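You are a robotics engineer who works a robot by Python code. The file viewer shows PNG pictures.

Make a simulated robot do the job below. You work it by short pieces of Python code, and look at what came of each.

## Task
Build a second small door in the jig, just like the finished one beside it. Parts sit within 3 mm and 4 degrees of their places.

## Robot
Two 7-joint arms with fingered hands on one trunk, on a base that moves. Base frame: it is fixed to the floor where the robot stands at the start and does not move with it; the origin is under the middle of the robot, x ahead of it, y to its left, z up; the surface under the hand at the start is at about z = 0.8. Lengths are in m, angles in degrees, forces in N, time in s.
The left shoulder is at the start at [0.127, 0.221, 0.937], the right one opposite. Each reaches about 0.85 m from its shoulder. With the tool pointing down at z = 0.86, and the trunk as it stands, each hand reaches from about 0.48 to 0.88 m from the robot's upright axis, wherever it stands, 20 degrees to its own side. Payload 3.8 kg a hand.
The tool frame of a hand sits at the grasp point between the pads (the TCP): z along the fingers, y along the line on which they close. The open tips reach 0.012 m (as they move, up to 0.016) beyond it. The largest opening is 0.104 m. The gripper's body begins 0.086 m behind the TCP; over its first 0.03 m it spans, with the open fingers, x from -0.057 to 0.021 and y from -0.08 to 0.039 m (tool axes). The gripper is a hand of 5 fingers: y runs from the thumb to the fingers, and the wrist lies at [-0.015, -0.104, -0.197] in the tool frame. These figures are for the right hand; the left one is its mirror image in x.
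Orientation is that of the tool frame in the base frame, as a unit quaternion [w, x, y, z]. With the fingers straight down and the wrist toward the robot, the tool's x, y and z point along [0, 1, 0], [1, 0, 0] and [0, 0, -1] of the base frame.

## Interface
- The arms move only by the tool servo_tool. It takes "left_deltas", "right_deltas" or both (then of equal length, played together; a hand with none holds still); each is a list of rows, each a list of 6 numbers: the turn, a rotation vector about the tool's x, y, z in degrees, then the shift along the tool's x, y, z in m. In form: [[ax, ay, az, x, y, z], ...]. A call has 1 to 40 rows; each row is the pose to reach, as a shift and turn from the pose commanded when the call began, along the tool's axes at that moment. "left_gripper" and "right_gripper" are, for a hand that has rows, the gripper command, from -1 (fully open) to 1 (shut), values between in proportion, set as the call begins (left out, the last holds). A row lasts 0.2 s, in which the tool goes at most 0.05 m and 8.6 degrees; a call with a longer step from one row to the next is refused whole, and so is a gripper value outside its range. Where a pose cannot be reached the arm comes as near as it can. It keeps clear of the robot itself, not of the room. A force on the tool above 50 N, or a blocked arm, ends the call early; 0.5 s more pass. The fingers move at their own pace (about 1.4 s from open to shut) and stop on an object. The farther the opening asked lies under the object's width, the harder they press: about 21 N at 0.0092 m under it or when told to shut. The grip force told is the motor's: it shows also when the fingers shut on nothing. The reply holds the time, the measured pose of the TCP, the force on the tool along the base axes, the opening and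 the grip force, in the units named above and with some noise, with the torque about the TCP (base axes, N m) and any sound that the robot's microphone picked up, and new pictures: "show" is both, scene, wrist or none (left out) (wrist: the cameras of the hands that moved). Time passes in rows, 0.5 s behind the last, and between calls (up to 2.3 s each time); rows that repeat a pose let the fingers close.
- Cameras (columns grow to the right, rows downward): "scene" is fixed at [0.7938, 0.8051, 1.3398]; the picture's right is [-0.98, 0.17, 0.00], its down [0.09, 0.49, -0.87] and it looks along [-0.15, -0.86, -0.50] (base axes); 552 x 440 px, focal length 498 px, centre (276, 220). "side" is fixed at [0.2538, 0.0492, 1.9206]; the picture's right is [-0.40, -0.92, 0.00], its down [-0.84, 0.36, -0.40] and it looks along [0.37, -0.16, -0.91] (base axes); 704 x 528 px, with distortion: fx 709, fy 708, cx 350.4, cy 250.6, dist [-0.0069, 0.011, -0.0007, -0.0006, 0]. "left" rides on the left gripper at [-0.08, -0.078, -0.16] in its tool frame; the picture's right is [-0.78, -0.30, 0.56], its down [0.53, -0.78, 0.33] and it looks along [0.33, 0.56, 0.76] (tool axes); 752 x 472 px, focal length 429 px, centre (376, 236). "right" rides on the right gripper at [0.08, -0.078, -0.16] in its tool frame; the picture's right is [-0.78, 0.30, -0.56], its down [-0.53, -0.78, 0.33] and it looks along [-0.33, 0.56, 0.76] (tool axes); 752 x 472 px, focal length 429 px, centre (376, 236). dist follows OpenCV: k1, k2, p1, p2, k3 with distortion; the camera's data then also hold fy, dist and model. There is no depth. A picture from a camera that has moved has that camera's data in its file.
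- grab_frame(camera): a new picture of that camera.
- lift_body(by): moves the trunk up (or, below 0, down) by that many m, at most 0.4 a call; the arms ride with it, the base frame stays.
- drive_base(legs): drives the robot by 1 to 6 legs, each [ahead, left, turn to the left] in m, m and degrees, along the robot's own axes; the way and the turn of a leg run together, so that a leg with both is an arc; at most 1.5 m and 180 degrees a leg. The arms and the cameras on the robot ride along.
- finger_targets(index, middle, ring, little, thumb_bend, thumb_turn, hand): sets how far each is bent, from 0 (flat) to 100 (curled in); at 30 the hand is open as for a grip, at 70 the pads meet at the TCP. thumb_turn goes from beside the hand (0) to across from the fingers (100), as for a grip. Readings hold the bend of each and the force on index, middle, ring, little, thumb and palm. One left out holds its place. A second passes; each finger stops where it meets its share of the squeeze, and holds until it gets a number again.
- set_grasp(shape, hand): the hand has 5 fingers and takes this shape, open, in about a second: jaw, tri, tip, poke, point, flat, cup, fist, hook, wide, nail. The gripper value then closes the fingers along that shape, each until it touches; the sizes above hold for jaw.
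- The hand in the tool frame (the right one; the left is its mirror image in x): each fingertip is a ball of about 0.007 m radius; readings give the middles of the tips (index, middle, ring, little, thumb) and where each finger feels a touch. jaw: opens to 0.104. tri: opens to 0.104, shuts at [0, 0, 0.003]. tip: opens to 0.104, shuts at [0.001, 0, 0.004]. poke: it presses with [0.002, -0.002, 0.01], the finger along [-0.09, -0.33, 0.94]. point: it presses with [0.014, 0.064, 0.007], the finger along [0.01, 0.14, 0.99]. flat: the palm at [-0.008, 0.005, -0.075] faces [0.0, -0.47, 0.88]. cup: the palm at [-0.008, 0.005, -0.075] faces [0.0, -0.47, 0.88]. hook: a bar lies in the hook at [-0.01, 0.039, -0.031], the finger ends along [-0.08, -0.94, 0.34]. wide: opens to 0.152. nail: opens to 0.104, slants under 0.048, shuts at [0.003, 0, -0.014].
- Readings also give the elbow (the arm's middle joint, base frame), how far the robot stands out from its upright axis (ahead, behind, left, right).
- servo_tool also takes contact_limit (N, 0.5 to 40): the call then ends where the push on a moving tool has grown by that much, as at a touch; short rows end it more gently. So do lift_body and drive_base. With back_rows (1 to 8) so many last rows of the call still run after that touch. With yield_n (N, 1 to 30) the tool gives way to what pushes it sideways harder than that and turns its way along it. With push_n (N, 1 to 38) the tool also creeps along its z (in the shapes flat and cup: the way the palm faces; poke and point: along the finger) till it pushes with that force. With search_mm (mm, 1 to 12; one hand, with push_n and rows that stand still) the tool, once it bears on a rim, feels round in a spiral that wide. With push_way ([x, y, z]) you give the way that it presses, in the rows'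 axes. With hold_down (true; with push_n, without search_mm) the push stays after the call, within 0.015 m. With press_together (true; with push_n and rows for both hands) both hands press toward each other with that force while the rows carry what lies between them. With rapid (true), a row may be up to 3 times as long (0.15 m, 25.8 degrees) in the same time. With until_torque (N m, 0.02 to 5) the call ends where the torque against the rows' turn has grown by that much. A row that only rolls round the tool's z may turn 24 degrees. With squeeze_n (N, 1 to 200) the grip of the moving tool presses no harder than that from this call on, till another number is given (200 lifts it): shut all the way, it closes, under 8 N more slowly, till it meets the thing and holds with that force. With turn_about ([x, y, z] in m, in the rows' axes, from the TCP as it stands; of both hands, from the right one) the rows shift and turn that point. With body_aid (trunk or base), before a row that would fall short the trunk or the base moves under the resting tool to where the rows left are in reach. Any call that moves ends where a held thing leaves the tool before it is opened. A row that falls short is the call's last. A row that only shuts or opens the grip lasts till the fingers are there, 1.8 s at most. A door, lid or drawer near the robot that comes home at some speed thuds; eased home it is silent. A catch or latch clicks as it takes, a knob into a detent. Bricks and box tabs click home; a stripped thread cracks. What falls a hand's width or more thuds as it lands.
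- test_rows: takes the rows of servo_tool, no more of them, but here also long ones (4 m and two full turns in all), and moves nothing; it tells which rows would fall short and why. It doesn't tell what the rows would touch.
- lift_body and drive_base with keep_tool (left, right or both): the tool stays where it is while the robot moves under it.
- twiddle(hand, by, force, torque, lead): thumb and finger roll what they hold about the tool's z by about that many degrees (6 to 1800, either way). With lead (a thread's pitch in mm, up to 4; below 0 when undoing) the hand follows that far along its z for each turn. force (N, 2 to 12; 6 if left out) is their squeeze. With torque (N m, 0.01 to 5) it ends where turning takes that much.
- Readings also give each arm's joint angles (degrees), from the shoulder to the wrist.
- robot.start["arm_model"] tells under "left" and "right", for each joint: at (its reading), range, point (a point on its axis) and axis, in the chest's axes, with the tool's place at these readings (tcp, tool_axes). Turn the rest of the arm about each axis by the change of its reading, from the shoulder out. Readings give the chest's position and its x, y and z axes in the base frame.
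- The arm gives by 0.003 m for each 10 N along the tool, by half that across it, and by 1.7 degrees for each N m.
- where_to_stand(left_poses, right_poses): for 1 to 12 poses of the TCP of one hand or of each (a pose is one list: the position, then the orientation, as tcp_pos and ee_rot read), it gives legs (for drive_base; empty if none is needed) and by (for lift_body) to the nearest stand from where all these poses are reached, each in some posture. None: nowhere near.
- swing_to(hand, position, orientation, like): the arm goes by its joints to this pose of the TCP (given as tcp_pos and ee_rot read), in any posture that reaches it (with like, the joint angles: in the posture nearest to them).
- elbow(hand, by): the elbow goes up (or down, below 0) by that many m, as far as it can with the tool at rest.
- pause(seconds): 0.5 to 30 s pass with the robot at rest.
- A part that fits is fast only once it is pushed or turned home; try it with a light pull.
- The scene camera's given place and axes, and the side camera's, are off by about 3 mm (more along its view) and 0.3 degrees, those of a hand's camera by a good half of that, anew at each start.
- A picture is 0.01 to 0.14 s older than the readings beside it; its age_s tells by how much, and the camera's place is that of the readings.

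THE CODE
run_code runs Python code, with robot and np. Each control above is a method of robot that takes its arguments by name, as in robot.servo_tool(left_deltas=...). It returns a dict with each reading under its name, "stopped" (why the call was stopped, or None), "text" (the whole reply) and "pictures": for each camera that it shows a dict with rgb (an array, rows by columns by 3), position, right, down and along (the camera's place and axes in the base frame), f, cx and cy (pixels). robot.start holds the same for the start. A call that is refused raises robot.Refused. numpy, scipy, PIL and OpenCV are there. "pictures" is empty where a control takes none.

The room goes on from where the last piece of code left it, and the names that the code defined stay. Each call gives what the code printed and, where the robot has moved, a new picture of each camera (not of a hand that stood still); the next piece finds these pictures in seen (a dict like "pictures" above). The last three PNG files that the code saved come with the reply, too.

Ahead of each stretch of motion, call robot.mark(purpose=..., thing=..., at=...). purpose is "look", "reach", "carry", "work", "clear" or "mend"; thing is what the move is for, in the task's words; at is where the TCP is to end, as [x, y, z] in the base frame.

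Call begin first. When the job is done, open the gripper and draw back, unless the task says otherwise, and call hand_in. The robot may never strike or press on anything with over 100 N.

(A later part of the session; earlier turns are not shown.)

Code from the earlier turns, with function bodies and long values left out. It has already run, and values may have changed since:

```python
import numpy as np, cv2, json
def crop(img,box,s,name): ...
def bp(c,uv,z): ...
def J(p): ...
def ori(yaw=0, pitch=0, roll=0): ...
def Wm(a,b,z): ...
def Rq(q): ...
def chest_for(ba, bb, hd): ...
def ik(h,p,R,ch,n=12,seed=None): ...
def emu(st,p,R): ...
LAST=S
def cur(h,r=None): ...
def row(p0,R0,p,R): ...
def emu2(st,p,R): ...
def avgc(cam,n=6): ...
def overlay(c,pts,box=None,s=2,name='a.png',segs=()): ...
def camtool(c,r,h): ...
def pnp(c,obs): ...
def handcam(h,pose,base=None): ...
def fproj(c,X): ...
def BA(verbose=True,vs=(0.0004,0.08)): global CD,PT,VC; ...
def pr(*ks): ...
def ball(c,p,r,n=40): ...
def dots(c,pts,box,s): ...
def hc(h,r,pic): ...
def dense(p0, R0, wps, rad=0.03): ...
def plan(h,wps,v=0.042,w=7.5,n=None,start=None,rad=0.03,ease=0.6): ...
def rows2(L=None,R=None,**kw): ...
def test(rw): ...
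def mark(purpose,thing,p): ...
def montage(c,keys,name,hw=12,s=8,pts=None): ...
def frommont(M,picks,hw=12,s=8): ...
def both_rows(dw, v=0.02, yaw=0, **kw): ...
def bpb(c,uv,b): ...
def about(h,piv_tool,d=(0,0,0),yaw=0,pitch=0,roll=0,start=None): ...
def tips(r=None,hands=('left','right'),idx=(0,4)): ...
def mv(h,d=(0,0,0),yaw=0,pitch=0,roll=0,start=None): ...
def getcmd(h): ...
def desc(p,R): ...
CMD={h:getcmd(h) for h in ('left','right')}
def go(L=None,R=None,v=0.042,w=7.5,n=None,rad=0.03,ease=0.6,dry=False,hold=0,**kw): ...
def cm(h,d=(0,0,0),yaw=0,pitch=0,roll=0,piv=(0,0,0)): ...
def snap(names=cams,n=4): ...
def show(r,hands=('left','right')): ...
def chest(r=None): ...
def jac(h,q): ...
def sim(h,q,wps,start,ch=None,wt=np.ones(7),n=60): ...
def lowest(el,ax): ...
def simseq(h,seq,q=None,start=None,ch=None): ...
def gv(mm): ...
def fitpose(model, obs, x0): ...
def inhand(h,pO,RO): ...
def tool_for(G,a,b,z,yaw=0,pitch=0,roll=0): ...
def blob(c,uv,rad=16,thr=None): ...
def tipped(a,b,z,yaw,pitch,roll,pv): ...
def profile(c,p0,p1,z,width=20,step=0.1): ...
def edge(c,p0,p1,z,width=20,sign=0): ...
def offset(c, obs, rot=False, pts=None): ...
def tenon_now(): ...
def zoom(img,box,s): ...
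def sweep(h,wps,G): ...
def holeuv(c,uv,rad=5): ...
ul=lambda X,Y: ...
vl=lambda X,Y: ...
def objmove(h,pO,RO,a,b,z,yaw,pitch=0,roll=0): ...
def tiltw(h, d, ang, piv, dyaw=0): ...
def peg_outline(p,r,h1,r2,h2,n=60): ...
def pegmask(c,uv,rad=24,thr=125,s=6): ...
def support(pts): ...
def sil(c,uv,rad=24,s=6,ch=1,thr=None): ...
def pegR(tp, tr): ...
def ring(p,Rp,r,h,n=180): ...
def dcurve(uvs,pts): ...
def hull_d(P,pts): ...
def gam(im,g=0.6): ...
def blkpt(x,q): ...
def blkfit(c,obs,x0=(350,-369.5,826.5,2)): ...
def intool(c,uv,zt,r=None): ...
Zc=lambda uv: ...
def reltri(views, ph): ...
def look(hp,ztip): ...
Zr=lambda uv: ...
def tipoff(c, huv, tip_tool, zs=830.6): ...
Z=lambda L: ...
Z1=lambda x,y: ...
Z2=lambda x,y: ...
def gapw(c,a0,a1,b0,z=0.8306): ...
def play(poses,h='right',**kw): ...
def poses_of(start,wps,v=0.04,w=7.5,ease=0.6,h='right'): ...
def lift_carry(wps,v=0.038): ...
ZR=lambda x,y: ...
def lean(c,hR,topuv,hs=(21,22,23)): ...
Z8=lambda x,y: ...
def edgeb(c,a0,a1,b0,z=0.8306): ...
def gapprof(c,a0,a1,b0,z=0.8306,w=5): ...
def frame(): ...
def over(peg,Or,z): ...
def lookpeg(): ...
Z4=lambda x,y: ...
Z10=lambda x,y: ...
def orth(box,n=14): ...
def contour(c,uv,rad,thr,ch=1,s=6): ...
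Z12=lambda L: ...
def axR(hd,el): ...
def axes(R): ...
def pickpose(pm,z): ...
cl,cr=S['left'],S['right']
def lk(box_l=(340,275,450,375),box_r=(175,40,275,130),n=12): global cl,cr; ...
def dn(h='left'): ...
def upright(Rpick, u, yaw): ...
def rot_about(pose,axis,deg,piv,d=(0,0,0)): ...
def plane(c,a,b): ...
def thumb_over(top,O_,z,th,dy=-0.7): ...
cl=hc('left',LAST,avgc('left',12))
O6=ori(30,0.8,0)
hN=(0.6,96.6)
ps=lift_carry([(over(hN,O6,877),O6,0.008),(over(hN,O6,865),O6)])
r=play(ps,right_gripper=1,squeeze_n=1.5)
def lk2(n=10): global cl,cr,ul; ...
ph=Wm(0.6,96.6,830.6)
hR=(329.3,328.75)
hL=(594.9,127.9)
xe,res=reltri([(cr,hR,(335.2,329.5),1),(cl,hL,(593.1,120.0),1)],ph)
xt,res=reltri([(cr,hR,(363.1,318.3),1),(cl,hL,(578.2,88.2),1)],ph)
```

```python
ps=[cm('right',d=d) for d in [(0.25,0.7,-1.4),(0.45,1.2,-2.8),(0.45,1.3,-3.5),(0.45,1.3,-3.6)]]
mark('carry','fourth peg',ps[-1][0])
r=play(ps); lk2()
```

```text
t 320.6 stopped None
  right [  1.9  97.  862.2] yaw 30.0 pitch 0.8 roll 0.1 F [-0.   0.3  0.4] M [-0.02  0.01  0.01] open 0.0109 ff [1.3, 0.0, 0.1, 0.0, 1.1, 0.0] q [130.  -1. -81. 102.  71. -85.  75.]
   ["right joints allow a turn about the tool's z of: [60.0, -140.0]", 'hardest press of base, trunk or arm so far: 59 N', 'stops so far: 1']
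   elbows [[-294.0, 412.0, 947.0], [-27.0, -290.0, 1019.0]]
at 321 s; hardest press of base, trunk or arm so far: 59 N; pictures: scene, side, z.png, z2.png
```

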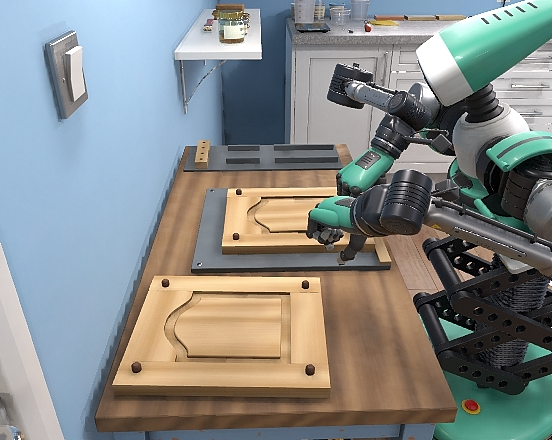

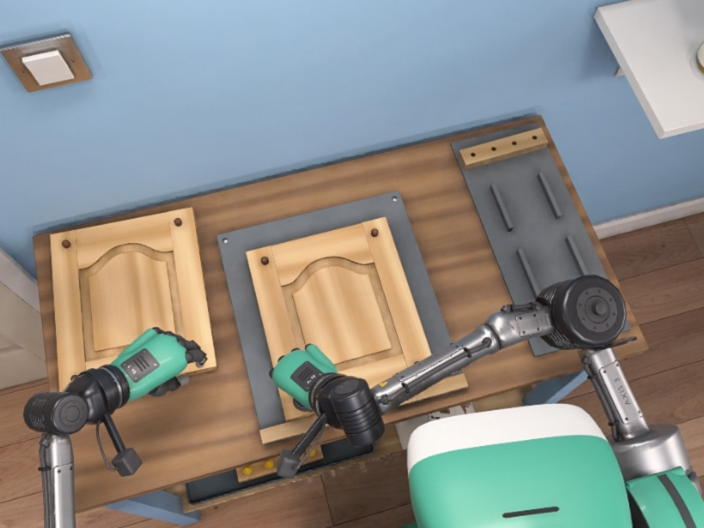

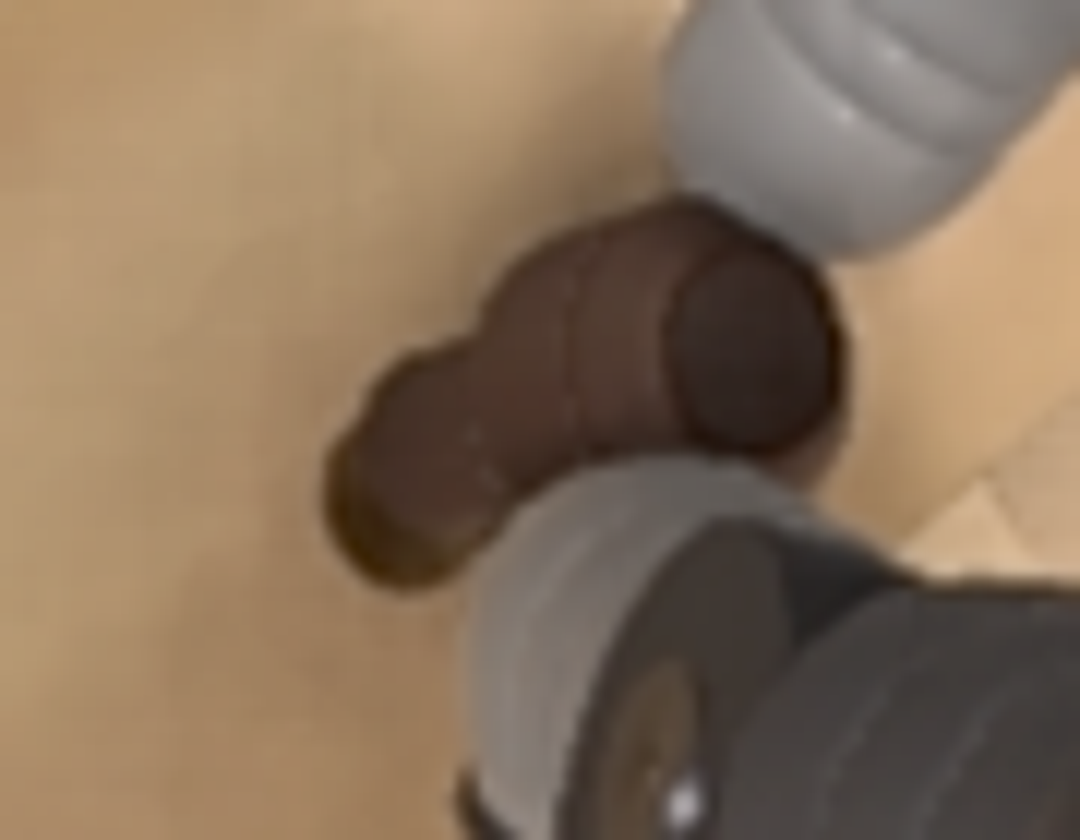

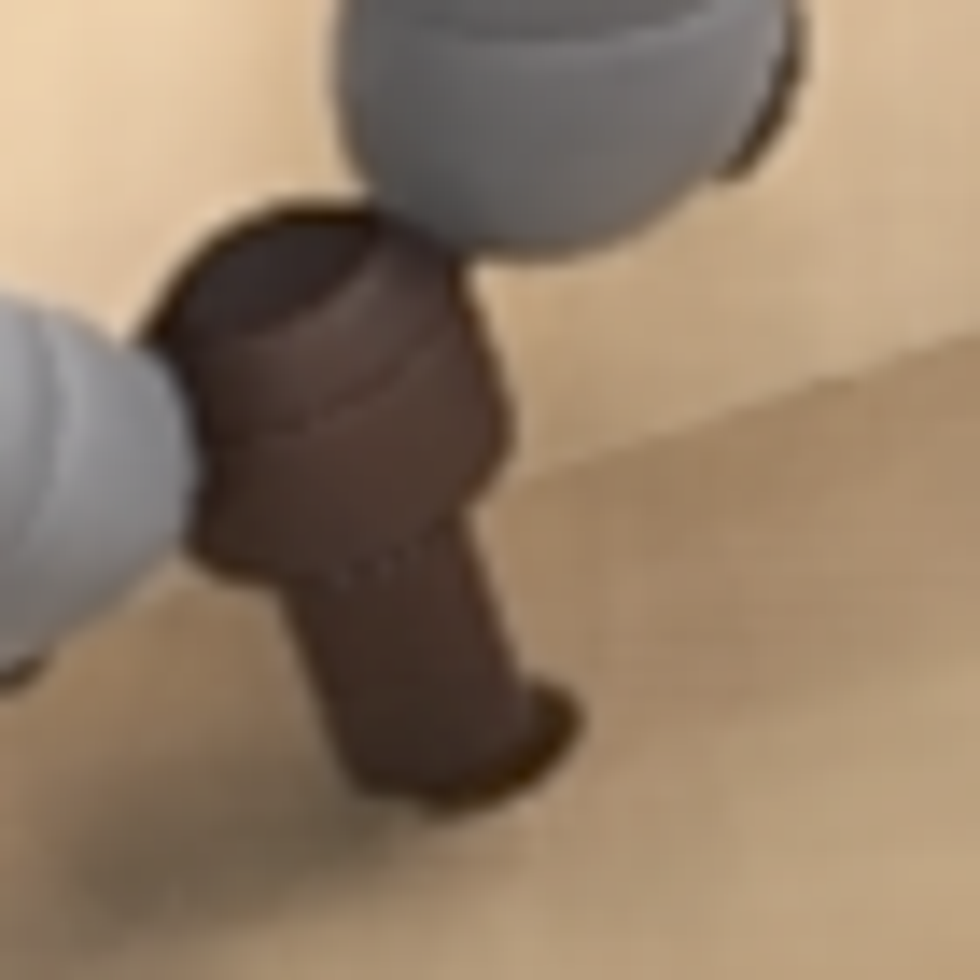

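```python
hR=(333.5,331.7); hL=(594.8,128.4)
xe,res=reltri([(cr,hR,(335.7,327.5),1),(cl,hL,(591.4,127.7),1)],ph); print('end - hole',np.round(xe,2),res)
xt,res=reltri([(cr,hR,(363.1,319.2),1),(cl,hL,(579.4,94.8),1)],ph); print('top - hole',np.round(xt,2),res, 'len',np.linalg.norm(xt-xe),'lean',np.round(np.degrees(np.arctan((xt-xe)[:2]/(xt-xe)[2])),1))
print(desc(*cur('right')),desc(*CMD['right']),np.round(J(bp(cr,hR,0.8306))*1000,2))
```

```text
end - hole [1.04 1.33 2.44] [ 0.19 -0.06  0.21  0.08]
top - hole [-0.06  0.66 28.35] [-0.56  0.18 -0.64 -0.27] len 25.938330594336016 lean [-2.4 -1.5]
[  1.9  97.  862.2] yaw 30.02 pitch 0.76 roll 0.10 [  2.3  97.5 861.4] yaw 30.00 pitch 0.80 roll 0.00 [  2.04  95.21 830.6 ]
at 321 s; hardest press of base, trunk or arm so far: 59 N; pictures: none, as the robot has not moved
```

```python
ps=[cm('right',d=d) for d in [(-0.5,-0.6,-0.2),(-1.0,-1.25,-0.4),(-1.1,-1.4,-0.5),(-1.1,-1.4,-0.5)]]
r=play(ps); lk2()
```

```text
t 321.5 stopped None
  right [  0.4  96.1 861.1] yaw 30.0 pitch 0.8 roll 0.1 F [0.8 0.2 0.2] M [ 0.01  0.02 -0.02] open 0.0116 ff [1.7, 0.0, 0.0, 0.1, 1.5, 0.1] q [130.  -1. -81. 103.  71. -85.  75.]
   ["right joints allow a turn about the tool's z of: [60.0, -140.0]", 'hardest press of base, trunk or arm so far: 59 N', 'stops so far: 1']
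   elbows [[-294.0, 412.0, 947.0], [-26.0, -292.0, 1019.0]]
at 322 s; hardest press of base, trunk or arm so far: 59 N; pictures: scene, side, z.png, z2.png
```

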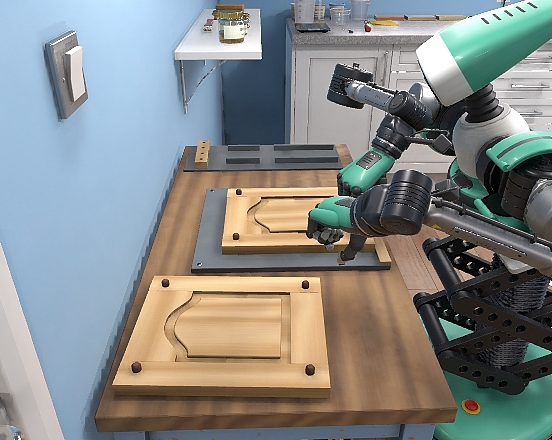

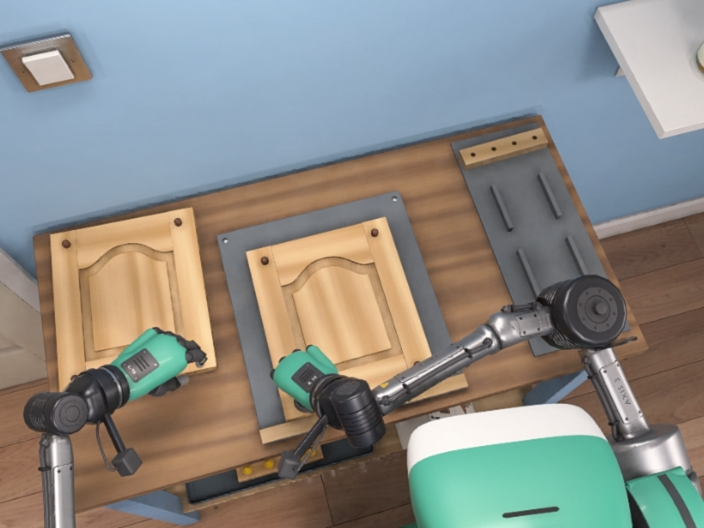

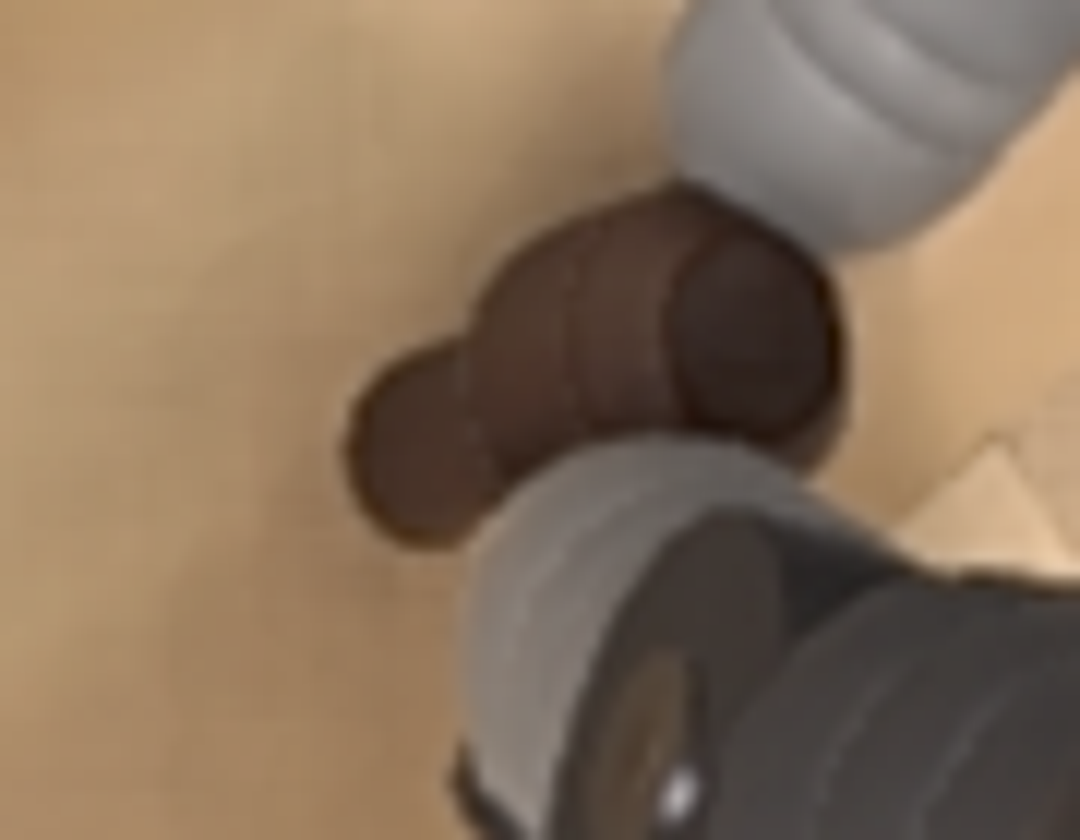

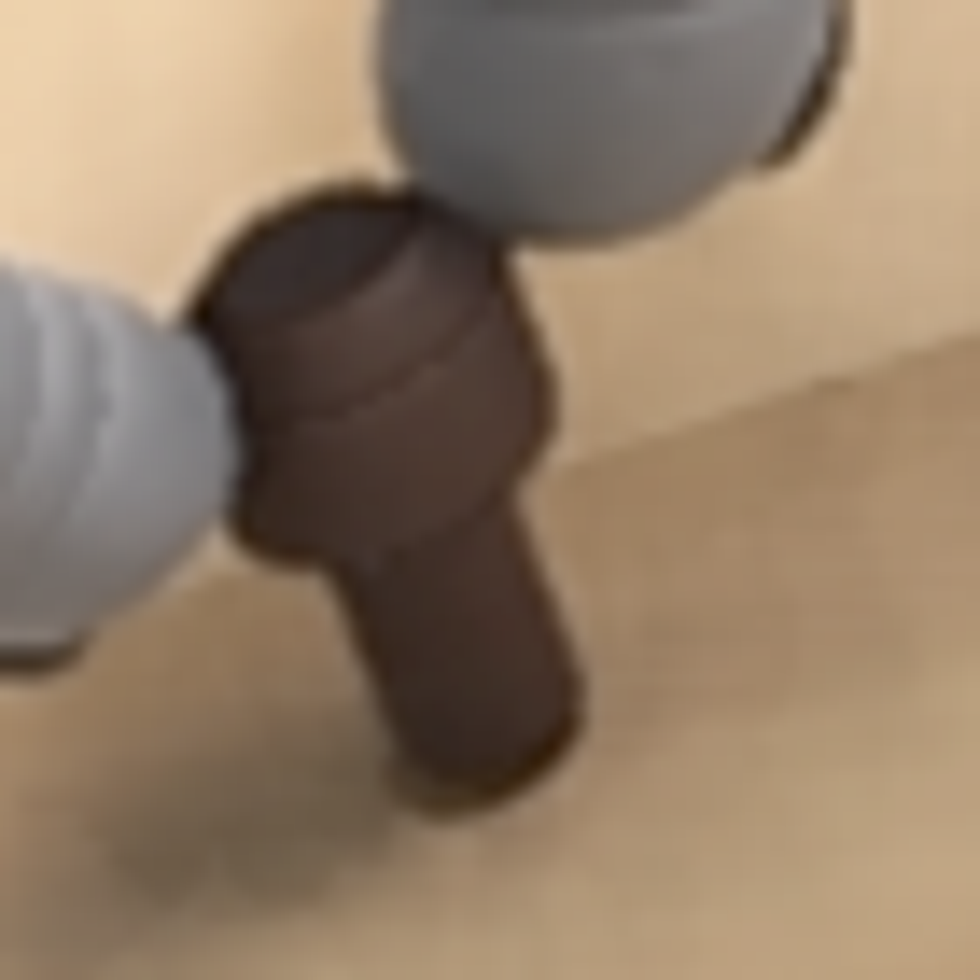

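```python
hR=(300+421/12,290+460/12); hL=(594.8,128.4)
xe,res=reltri([(cr,hR,(300+428/12,290+450/12),1),(cl,hL,(560+492/14,75+724/14),1)],ph); print('end - hole',np.round(xe,2),res)
xt,res=reltri([(cr,hR,(300+755/12,290+338/12),1),(cl,hL,(560+315/14,75+260/14),1)],ph); print('top - hole',np.round(xt,2),res, 'len',np.linalg.norm(xt-xe),'lean',np.round(np.degrees(np.arctan((xt-xe)[:2]/(xt-xe)[2])),1))
print(np.round(J(bp(cr,hR,0.8306))*1000,2))
```

```text
end - hole [-0.58  0.45  1.74] [-0.19  0.06 -0.21 -0.08]
top - hole [-1.58  0.22 28.08] [-0.59  0.19 -0.66 -0.28] len 26.3649796146091 lean [-2.2 -0.5]
[  1.72  95.32 830.6 ]
at 322 s; hardest press of base, trunk or arm so far: 59 N; pictures: none, as the robot has not moved
```

```python
ps=[cm('right',d=d) for d in [(0.3,-0.25,-0.6),(0.45,-0.35,-1.4),(0.5,-0.35,-2.3),(0.6,-0.35,-3.3),(0.7,-0.35,-4.4)]]
mark('work','near left peg',ps[-1][0])
r=play(ps,contact_limit=2.5); lk2()
```

```text
t 322.9 stopped None
  right [  1.4  96.5 857. ] yaw 30.0 pitch 0.8 roll 0.1 F [0.4 0.1 0.2] M [ 0.01  0.   -0.01] open 0.0114 ff [1.6, 0.0, 0.1, 0.0, 1.6, 0.0] q [129.  -0. -81. 103.  70. -85.  75.]
   ["right joints allow a turn about the tool's z of: [70.0, -140.0]", 'hardest press of base, trunk or arm so far: 59 N', 'stops so far: 1']
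   elbows [[-294.0, 412.0, 947.0], [-27.0, -292.0, 1018.0]]
at 323 s; hardest press of base, trunk or arm so far: 59 N; pictures: scene, right, side, z.png, z2.png
```

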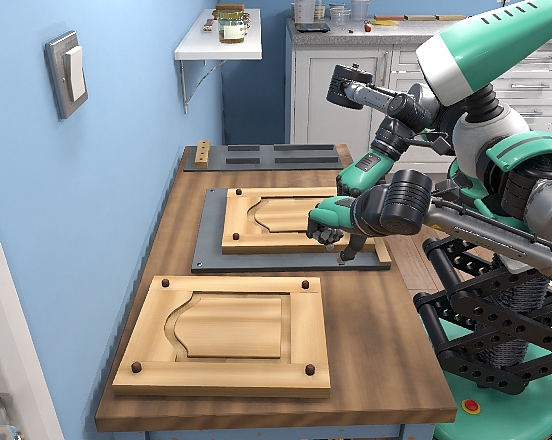

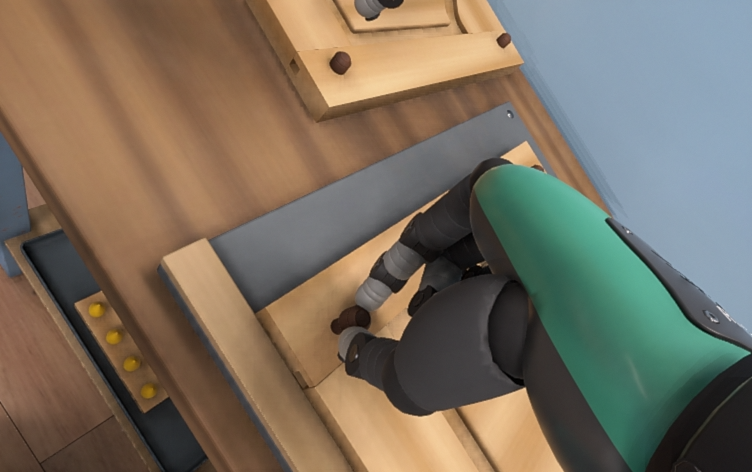

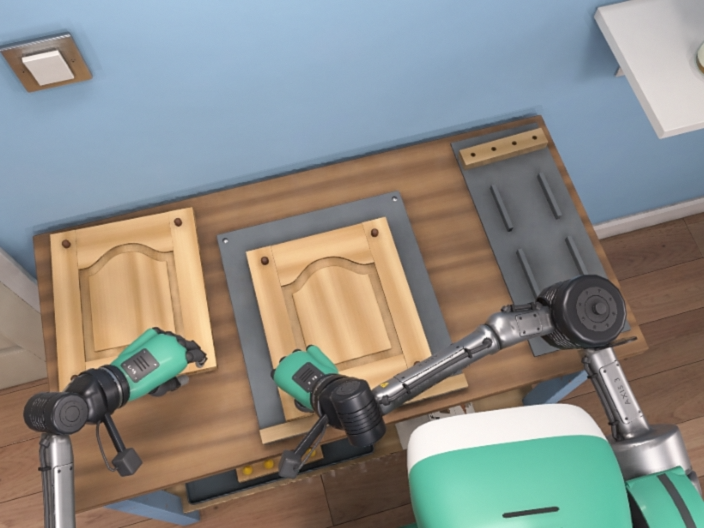

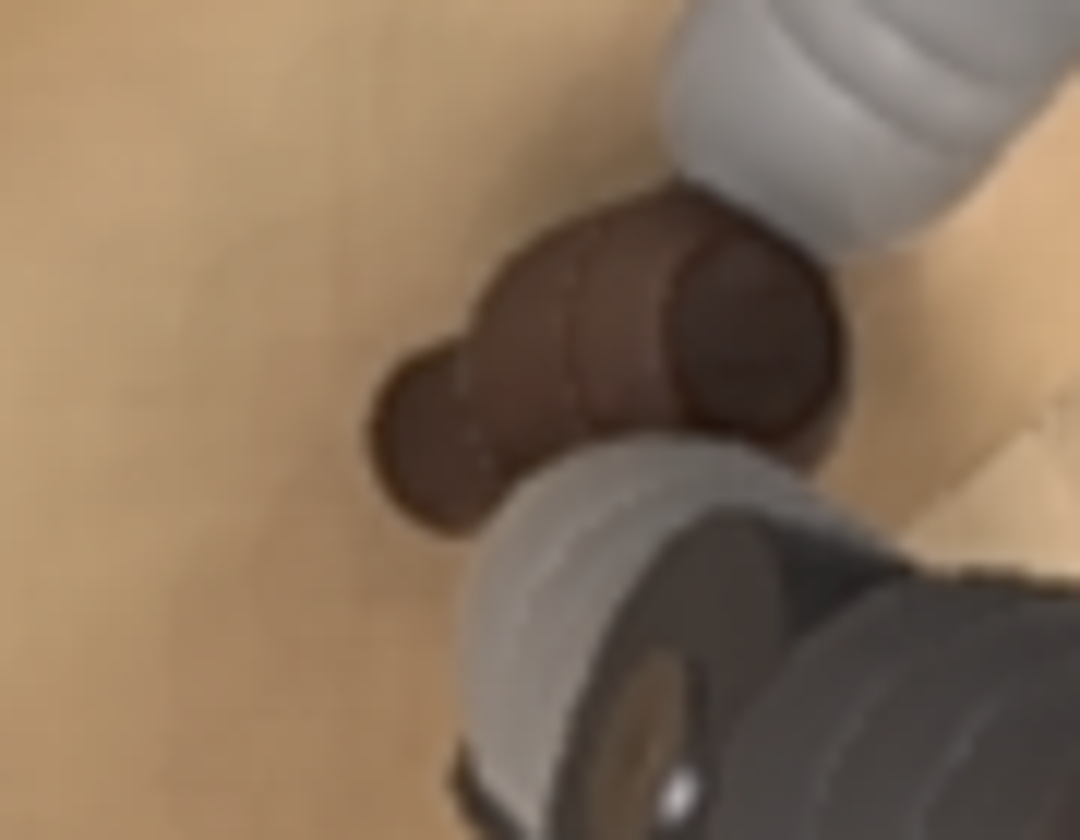

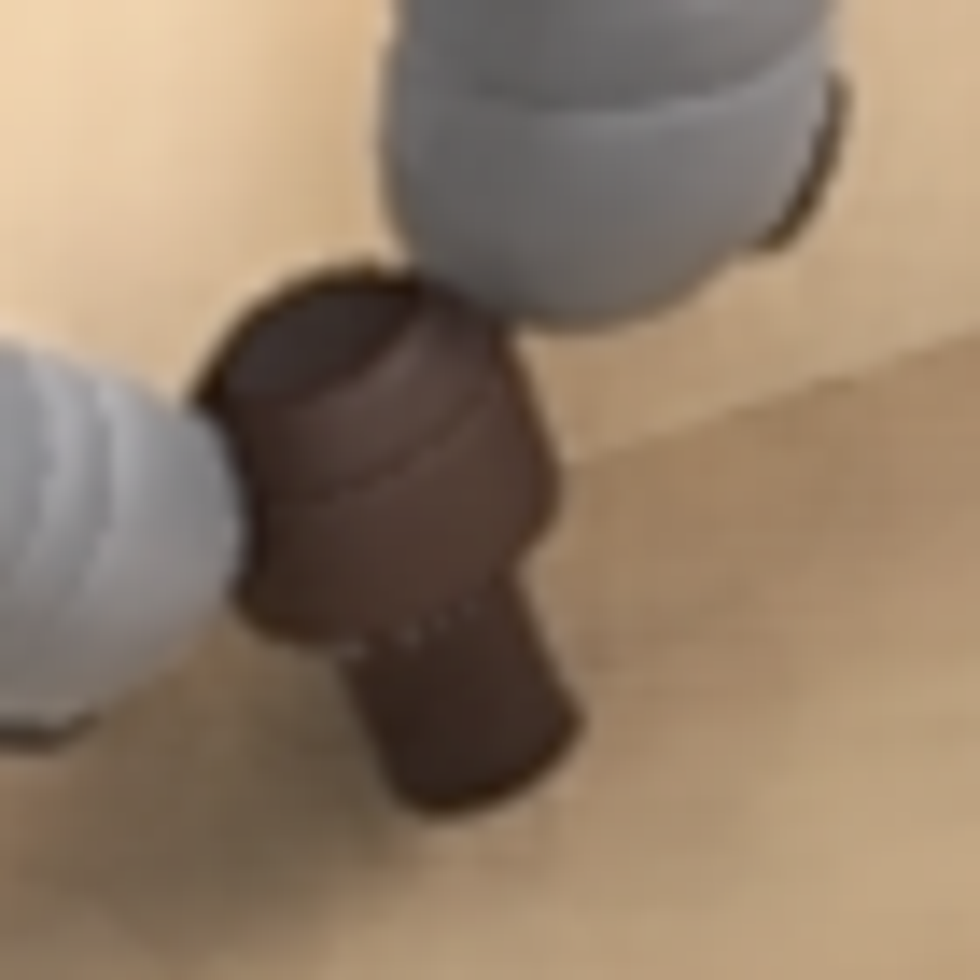

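```python
r=robot.servo_tool(right_deltas=[[0]*6]*6,squeeze_n=7,push_n=7); show(r,['right']); CMD['right']=getcmd('right'); print(desc(*CMD['right'])); tips(hands=('right',)); lk2()
```

```text
t 324.4 stopped None
  right [  2.2  95.9 850.1] yaw 30.0 pitch 0.7 roll 0.2 F [ 0.3 -0.7  2.9] M [ 0.02 -0.02  0.01] open 0.0102 ff [6.9, 0.0, 0.0, 0.0, 6.9, 0.0] q [129.  -0. -82. 103.  69. -84.  76.]
   ["right joints allow a turn about the tool's z of: [70.0, -140.0]", 'hardest press of base, trunk or arm so far: 59 N', 'stops so far: 1']
   elbows [[-294.0, 412.0, 947.0], [-28.0, -294.0, 1015.0]]
[  1.9  95.8 848.3] yaw 30.01 pitch 0.80 roll 0.00
    right 0 tip [ 12.  101.9 846.4] touch [  7.6 100.2 846.5] bend 67.0
    right 4 tip [ -6.9  90.4 848. ] touch [ -2.3  92.6 845.8] bend 66.0
at 324 s; hardest press of base, trunk or arm so far: 59 N; pictures: scene, right, side, z.png, z2.png
```

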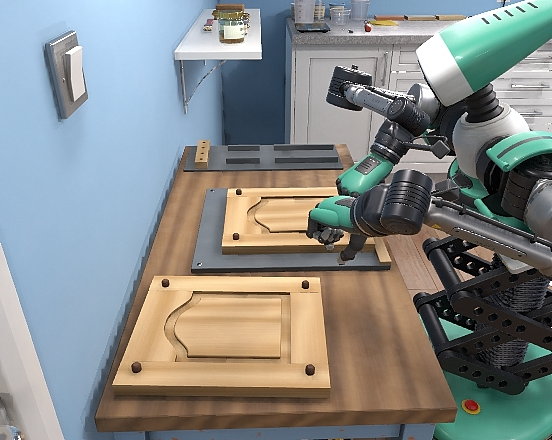

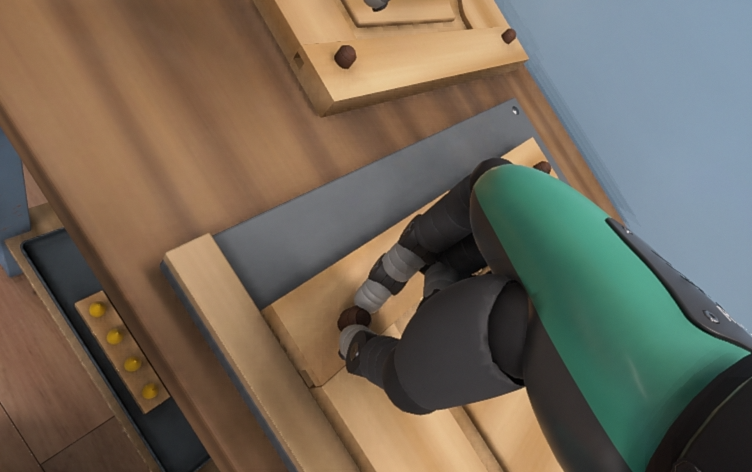

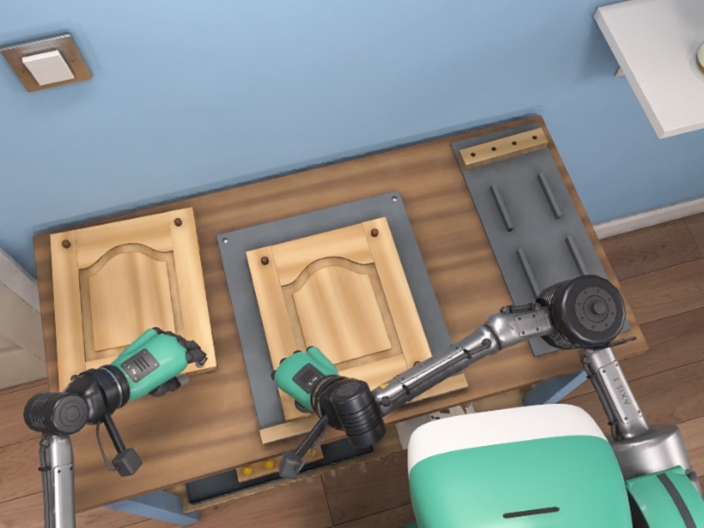

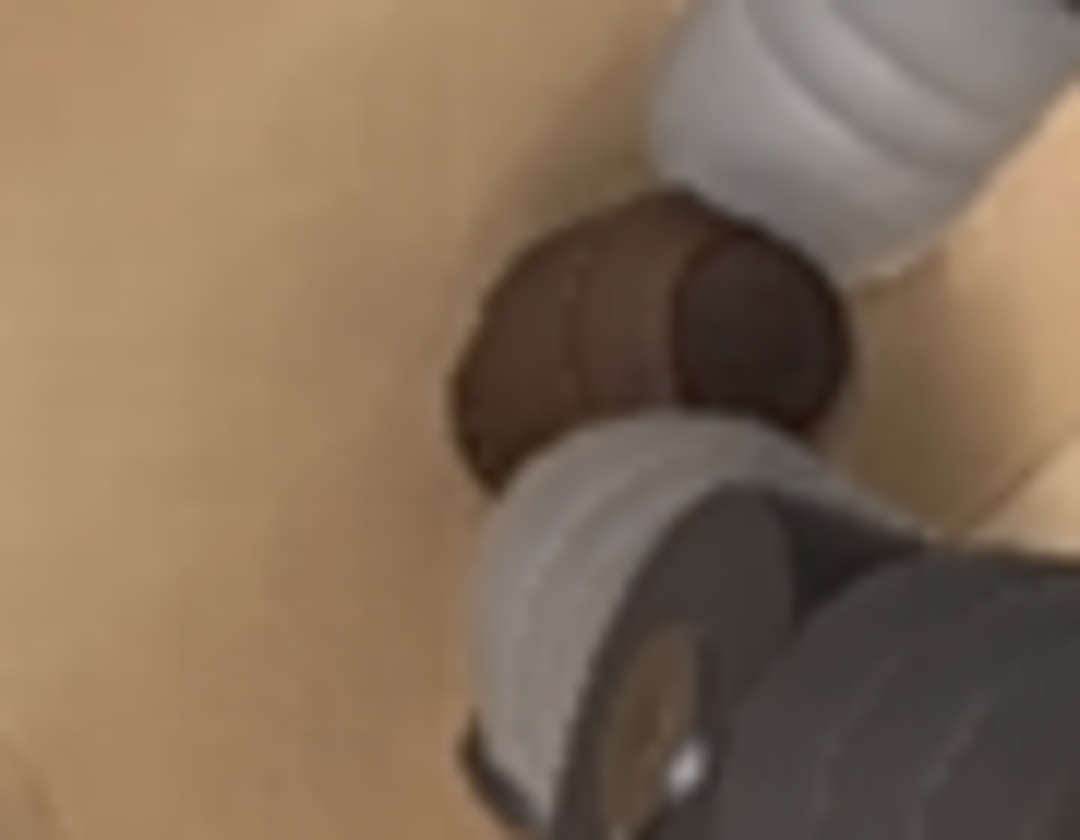

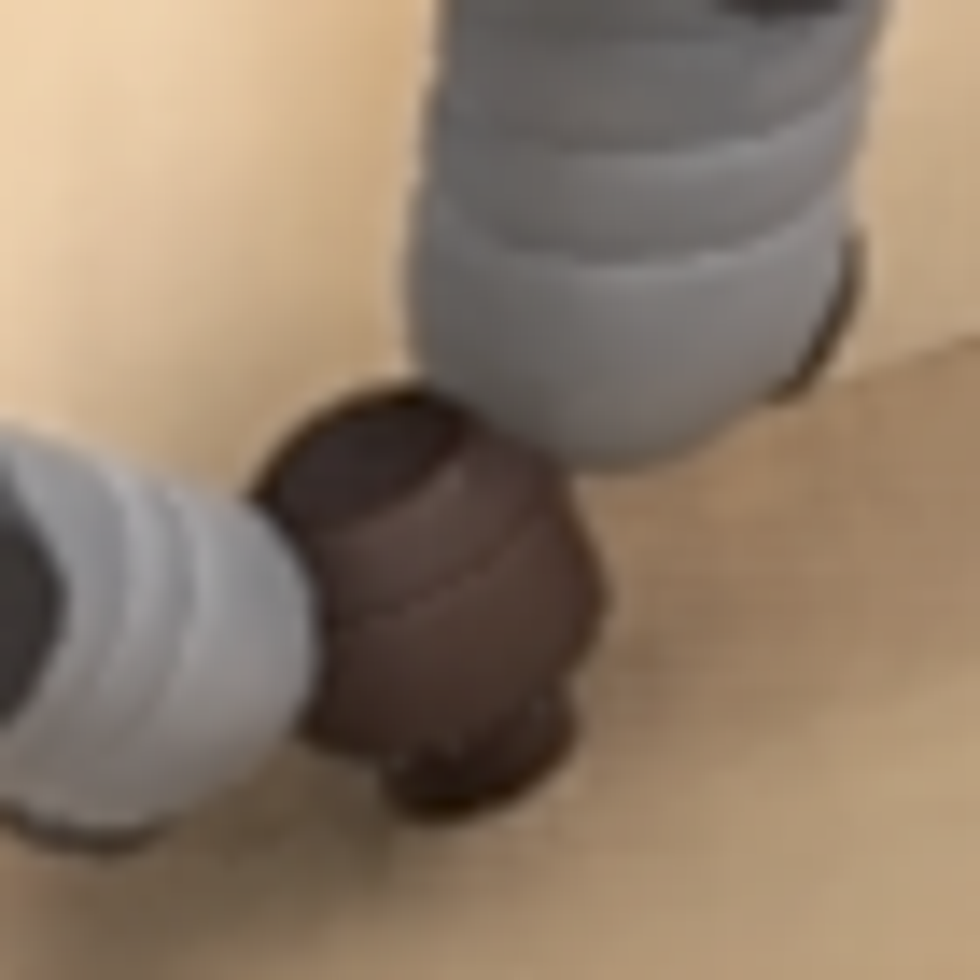

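```python
p,R=cur('right'); topR=J(p+R@intool(cr,(363.3,318.2),1.0)/1000)*1000; print('top',np.round(topR,1))
r=play([CMD['right']],right_gripper=gv(18),squeeze_n=7); tips(hands=('right',))
assert r['right_opening']>0.015 and max(r['right_finger forces'])<0.5
th=np.array(LAST['right_fingertips'][4]); print(th)
Ov=CMD['right'][1]; pc=J(CMD['right'][0])*1000
PV=thumb_over(topR[:2],Ov,topR[2]+14.7,th); pv=J(PV)*1000; print(np.round(pv,1))
ps=[(Wm(*(pc[:2]+(pv[:2]-pc[:2])*g),z),Ov) for g,z in [(0,853),(0.02,860),(0.25,865.5),(0.65,867),(0.95,865.5),(1,pv[2])]]
mark('work','near left peg',PV)
r=play(ps); tips(hands=('right',))
cr=hc('right',LAST,avgc('right',10)); cl=hc('left',LAST,avgc('left',10))
crop(gam(cr['rgb'],0.75),(295,315,385,385),12,'z.png'); crop(gam(cl['rgb'],0.75),(550,65,620,145),12,'z2.png')
```

```text
top [  1.5  95.5 849.1]
t 326.8 stopped None
  right [  2.5  96.1 850.1] yaw 30.0 pitch 0.8 roll 0.1 F [-0.   0.1  0.1] M [-0.01  0.02 -0.01] open 0.0172 ff [0.0, 0.0, 0.0, 0.0, 0.0, 0.1] q [129.  -0. -82. 103.  70. -84.  75.]
   ["right joints allow a turn about the tool's z of: [60.0, -140.0]", 'hardest press of base, trunk or arm so far: 59 N', 'stops so far: 1']
   elbows [[-294.0, 412.0, 947.0], [-25.0, -293.0, 1013.0]]
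    right 0 tip [ 15.8 104.4 847.5] touch None bend 63.0
    right 4 tip [-11.4  88.3 847.4] touch None bend 63.0
[ 0.0002 -0.016   0.0025]
[ 16.  103.7 863.8]
t 328.4 stopped None
  right [ 17.1 104.  863.9] yaw 30.0 pitch 0.6 roll 0.1 F [-0.1 -0.3 -0.1] M [ 0.03 -0.01 -0.02] open 0.0173 ff [0.0, 0.0, 0.0, 0.0, 0.0, 0.0] q [129.  -2. -80.  99.  70. -84.  72.]
   ["right joints allow a turn about the tool's z of: [60.0, -130.0]", 'hardest press of base, trunk or arm so far: 59 N', 'stops so far: 1']
   elbows [[-294.0, 412.0, 947.0], [-28.0, -288.0, 1018.0]]
    right 0 tip [ 30.3 112.3 861.3] touch None bend 63.0
    right 4 tip [  3.1  96.2 861.2] touch None bend 63.0
at 328 s; hardest press of base, trunk or arm so far: 59 N; pictures: scene, right, side, z.png, z2.png
```

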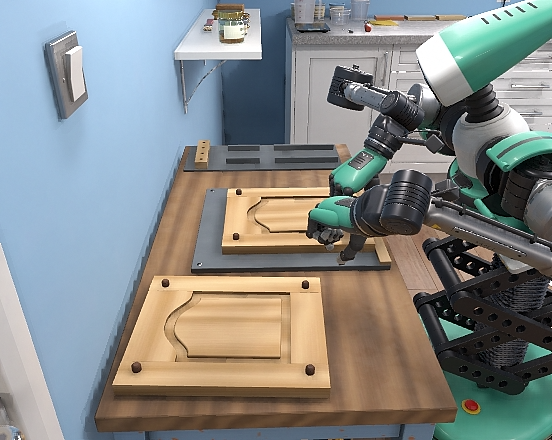

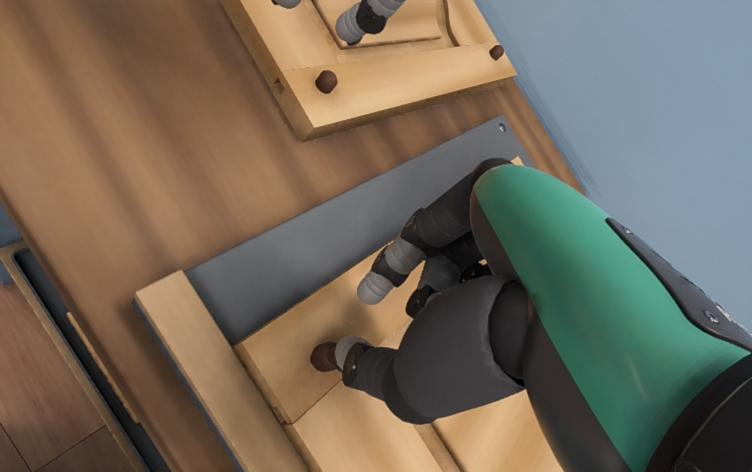

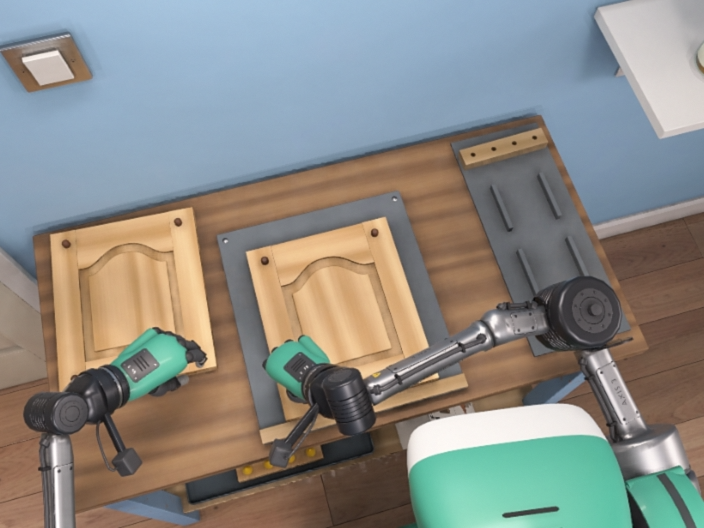

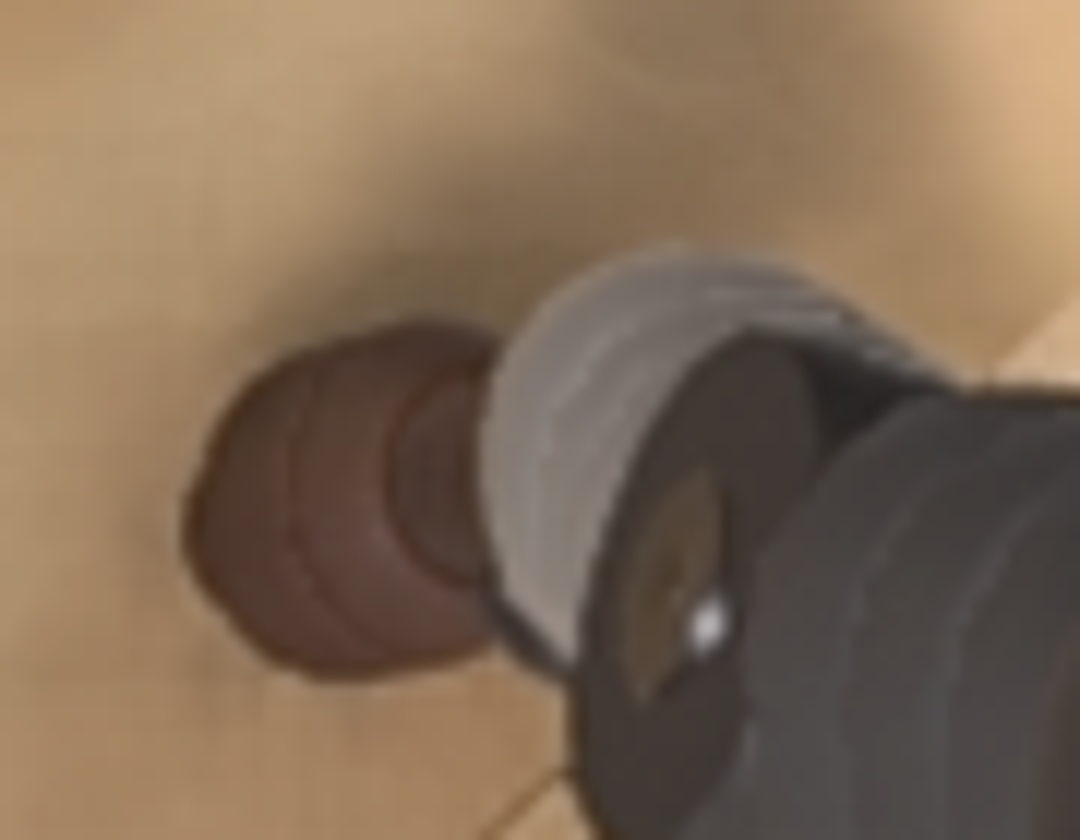

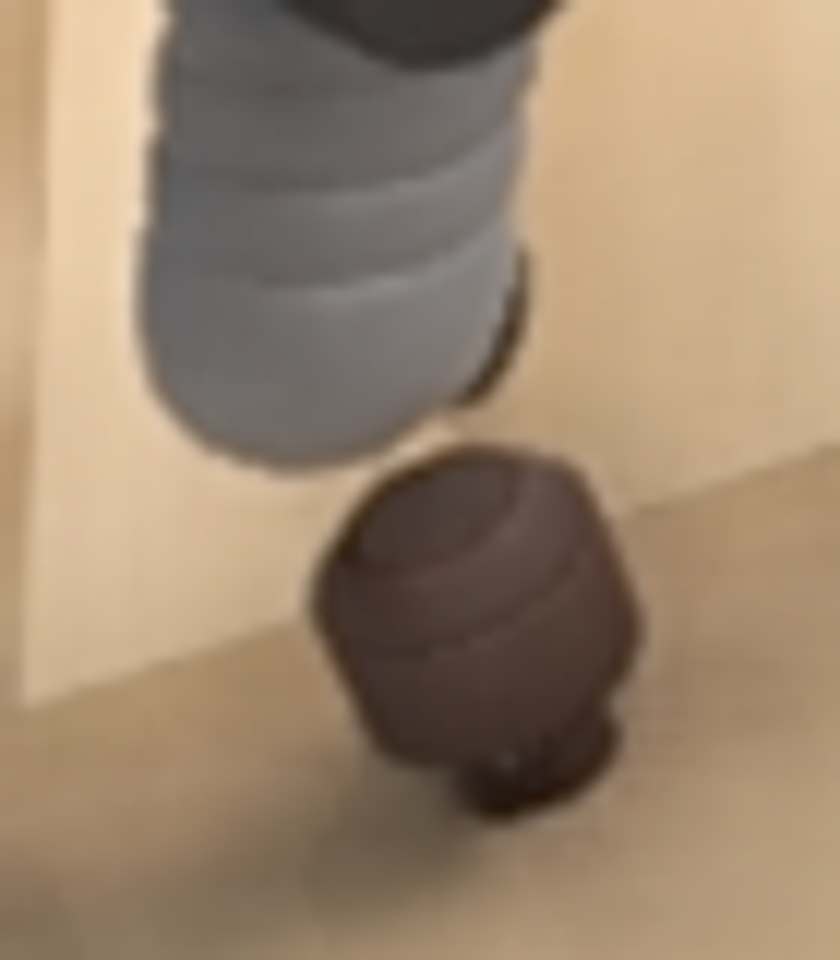

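```python
pt=Wm(1.5,95.5,849)
xb,res=reltri([(cr,(334.2,354.3),(353.0,353.5),1),(cl,(586.25,107.9),(576.7,89.6),1)],pt); print('thumb - top',np.round(xb,2),res)
print('top in tool',np.round(intool(cr,(334.2,354.3),14.8),2),LAST['right_fingertips'][4])
d=-np.clip(xb[:2],-1.5,1.5)*0.6; print(d)
assert np.linalg.norm(xb[:2])<3
PT=cm('right',d=(d[0],d[1],0))
mark('work','near left peg',PT[0]-[0,0,0.011])
r=play([PT]*8,push_n=18); tips(hands=('right',))
cr=hc('right',LAST,avgc('right',10)); cl=hc('left',LAST,avgc('left',10))
crop(gam(cr['rgb'],0.75),(295,315,385,385),12,'z.png'); crop(gam(cl['rgb'],0.75),(550,75,620,155),12,'z2.png')
```

```text
thumb - top [ 1.07 -2.3  12.61] [-0.05  0.02 -0.06 -0.02]
top in tool [  1.13 -16.99  14.8 ] [0.0002, -0.016, 0.0025]
[-0.6437  0.9   ]
t 330.4 stopped None
  right [ 16.1 104.1 852.7] yaw 30.0 pitch 0.6 roll 0.4 F [-0.1 -1.  18.8] M [-0.13  0.35  0.  ] open 0.0183 ff [0.0, 0.0, 0.0, 0.0, 17.8, 0.0] q [128.  -2. -81.  99.  69. -84.  73.]
   ["right joints allow a turn about the tool's z of: [60.0, -130.0]", 'heard: snap', 'hardest press of base, trunk or arm so far: 59 N', 'stops so far: 1']
   elbows [[-294.0, 412.0, 947.0], [-27.0, -289.0, 1008.0]]
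    right 0 tip [ 29.4 112.4 850.1] touch None bend 63.0
    right 4 tip [  1.7  95.7 849.9] touch [ -1.8  97.  841.1] bend 62.0
at 330 s; hardest press of base, trunk or arm so far: 59 N; pictures: scene, right, side, z.png, z2.png
```

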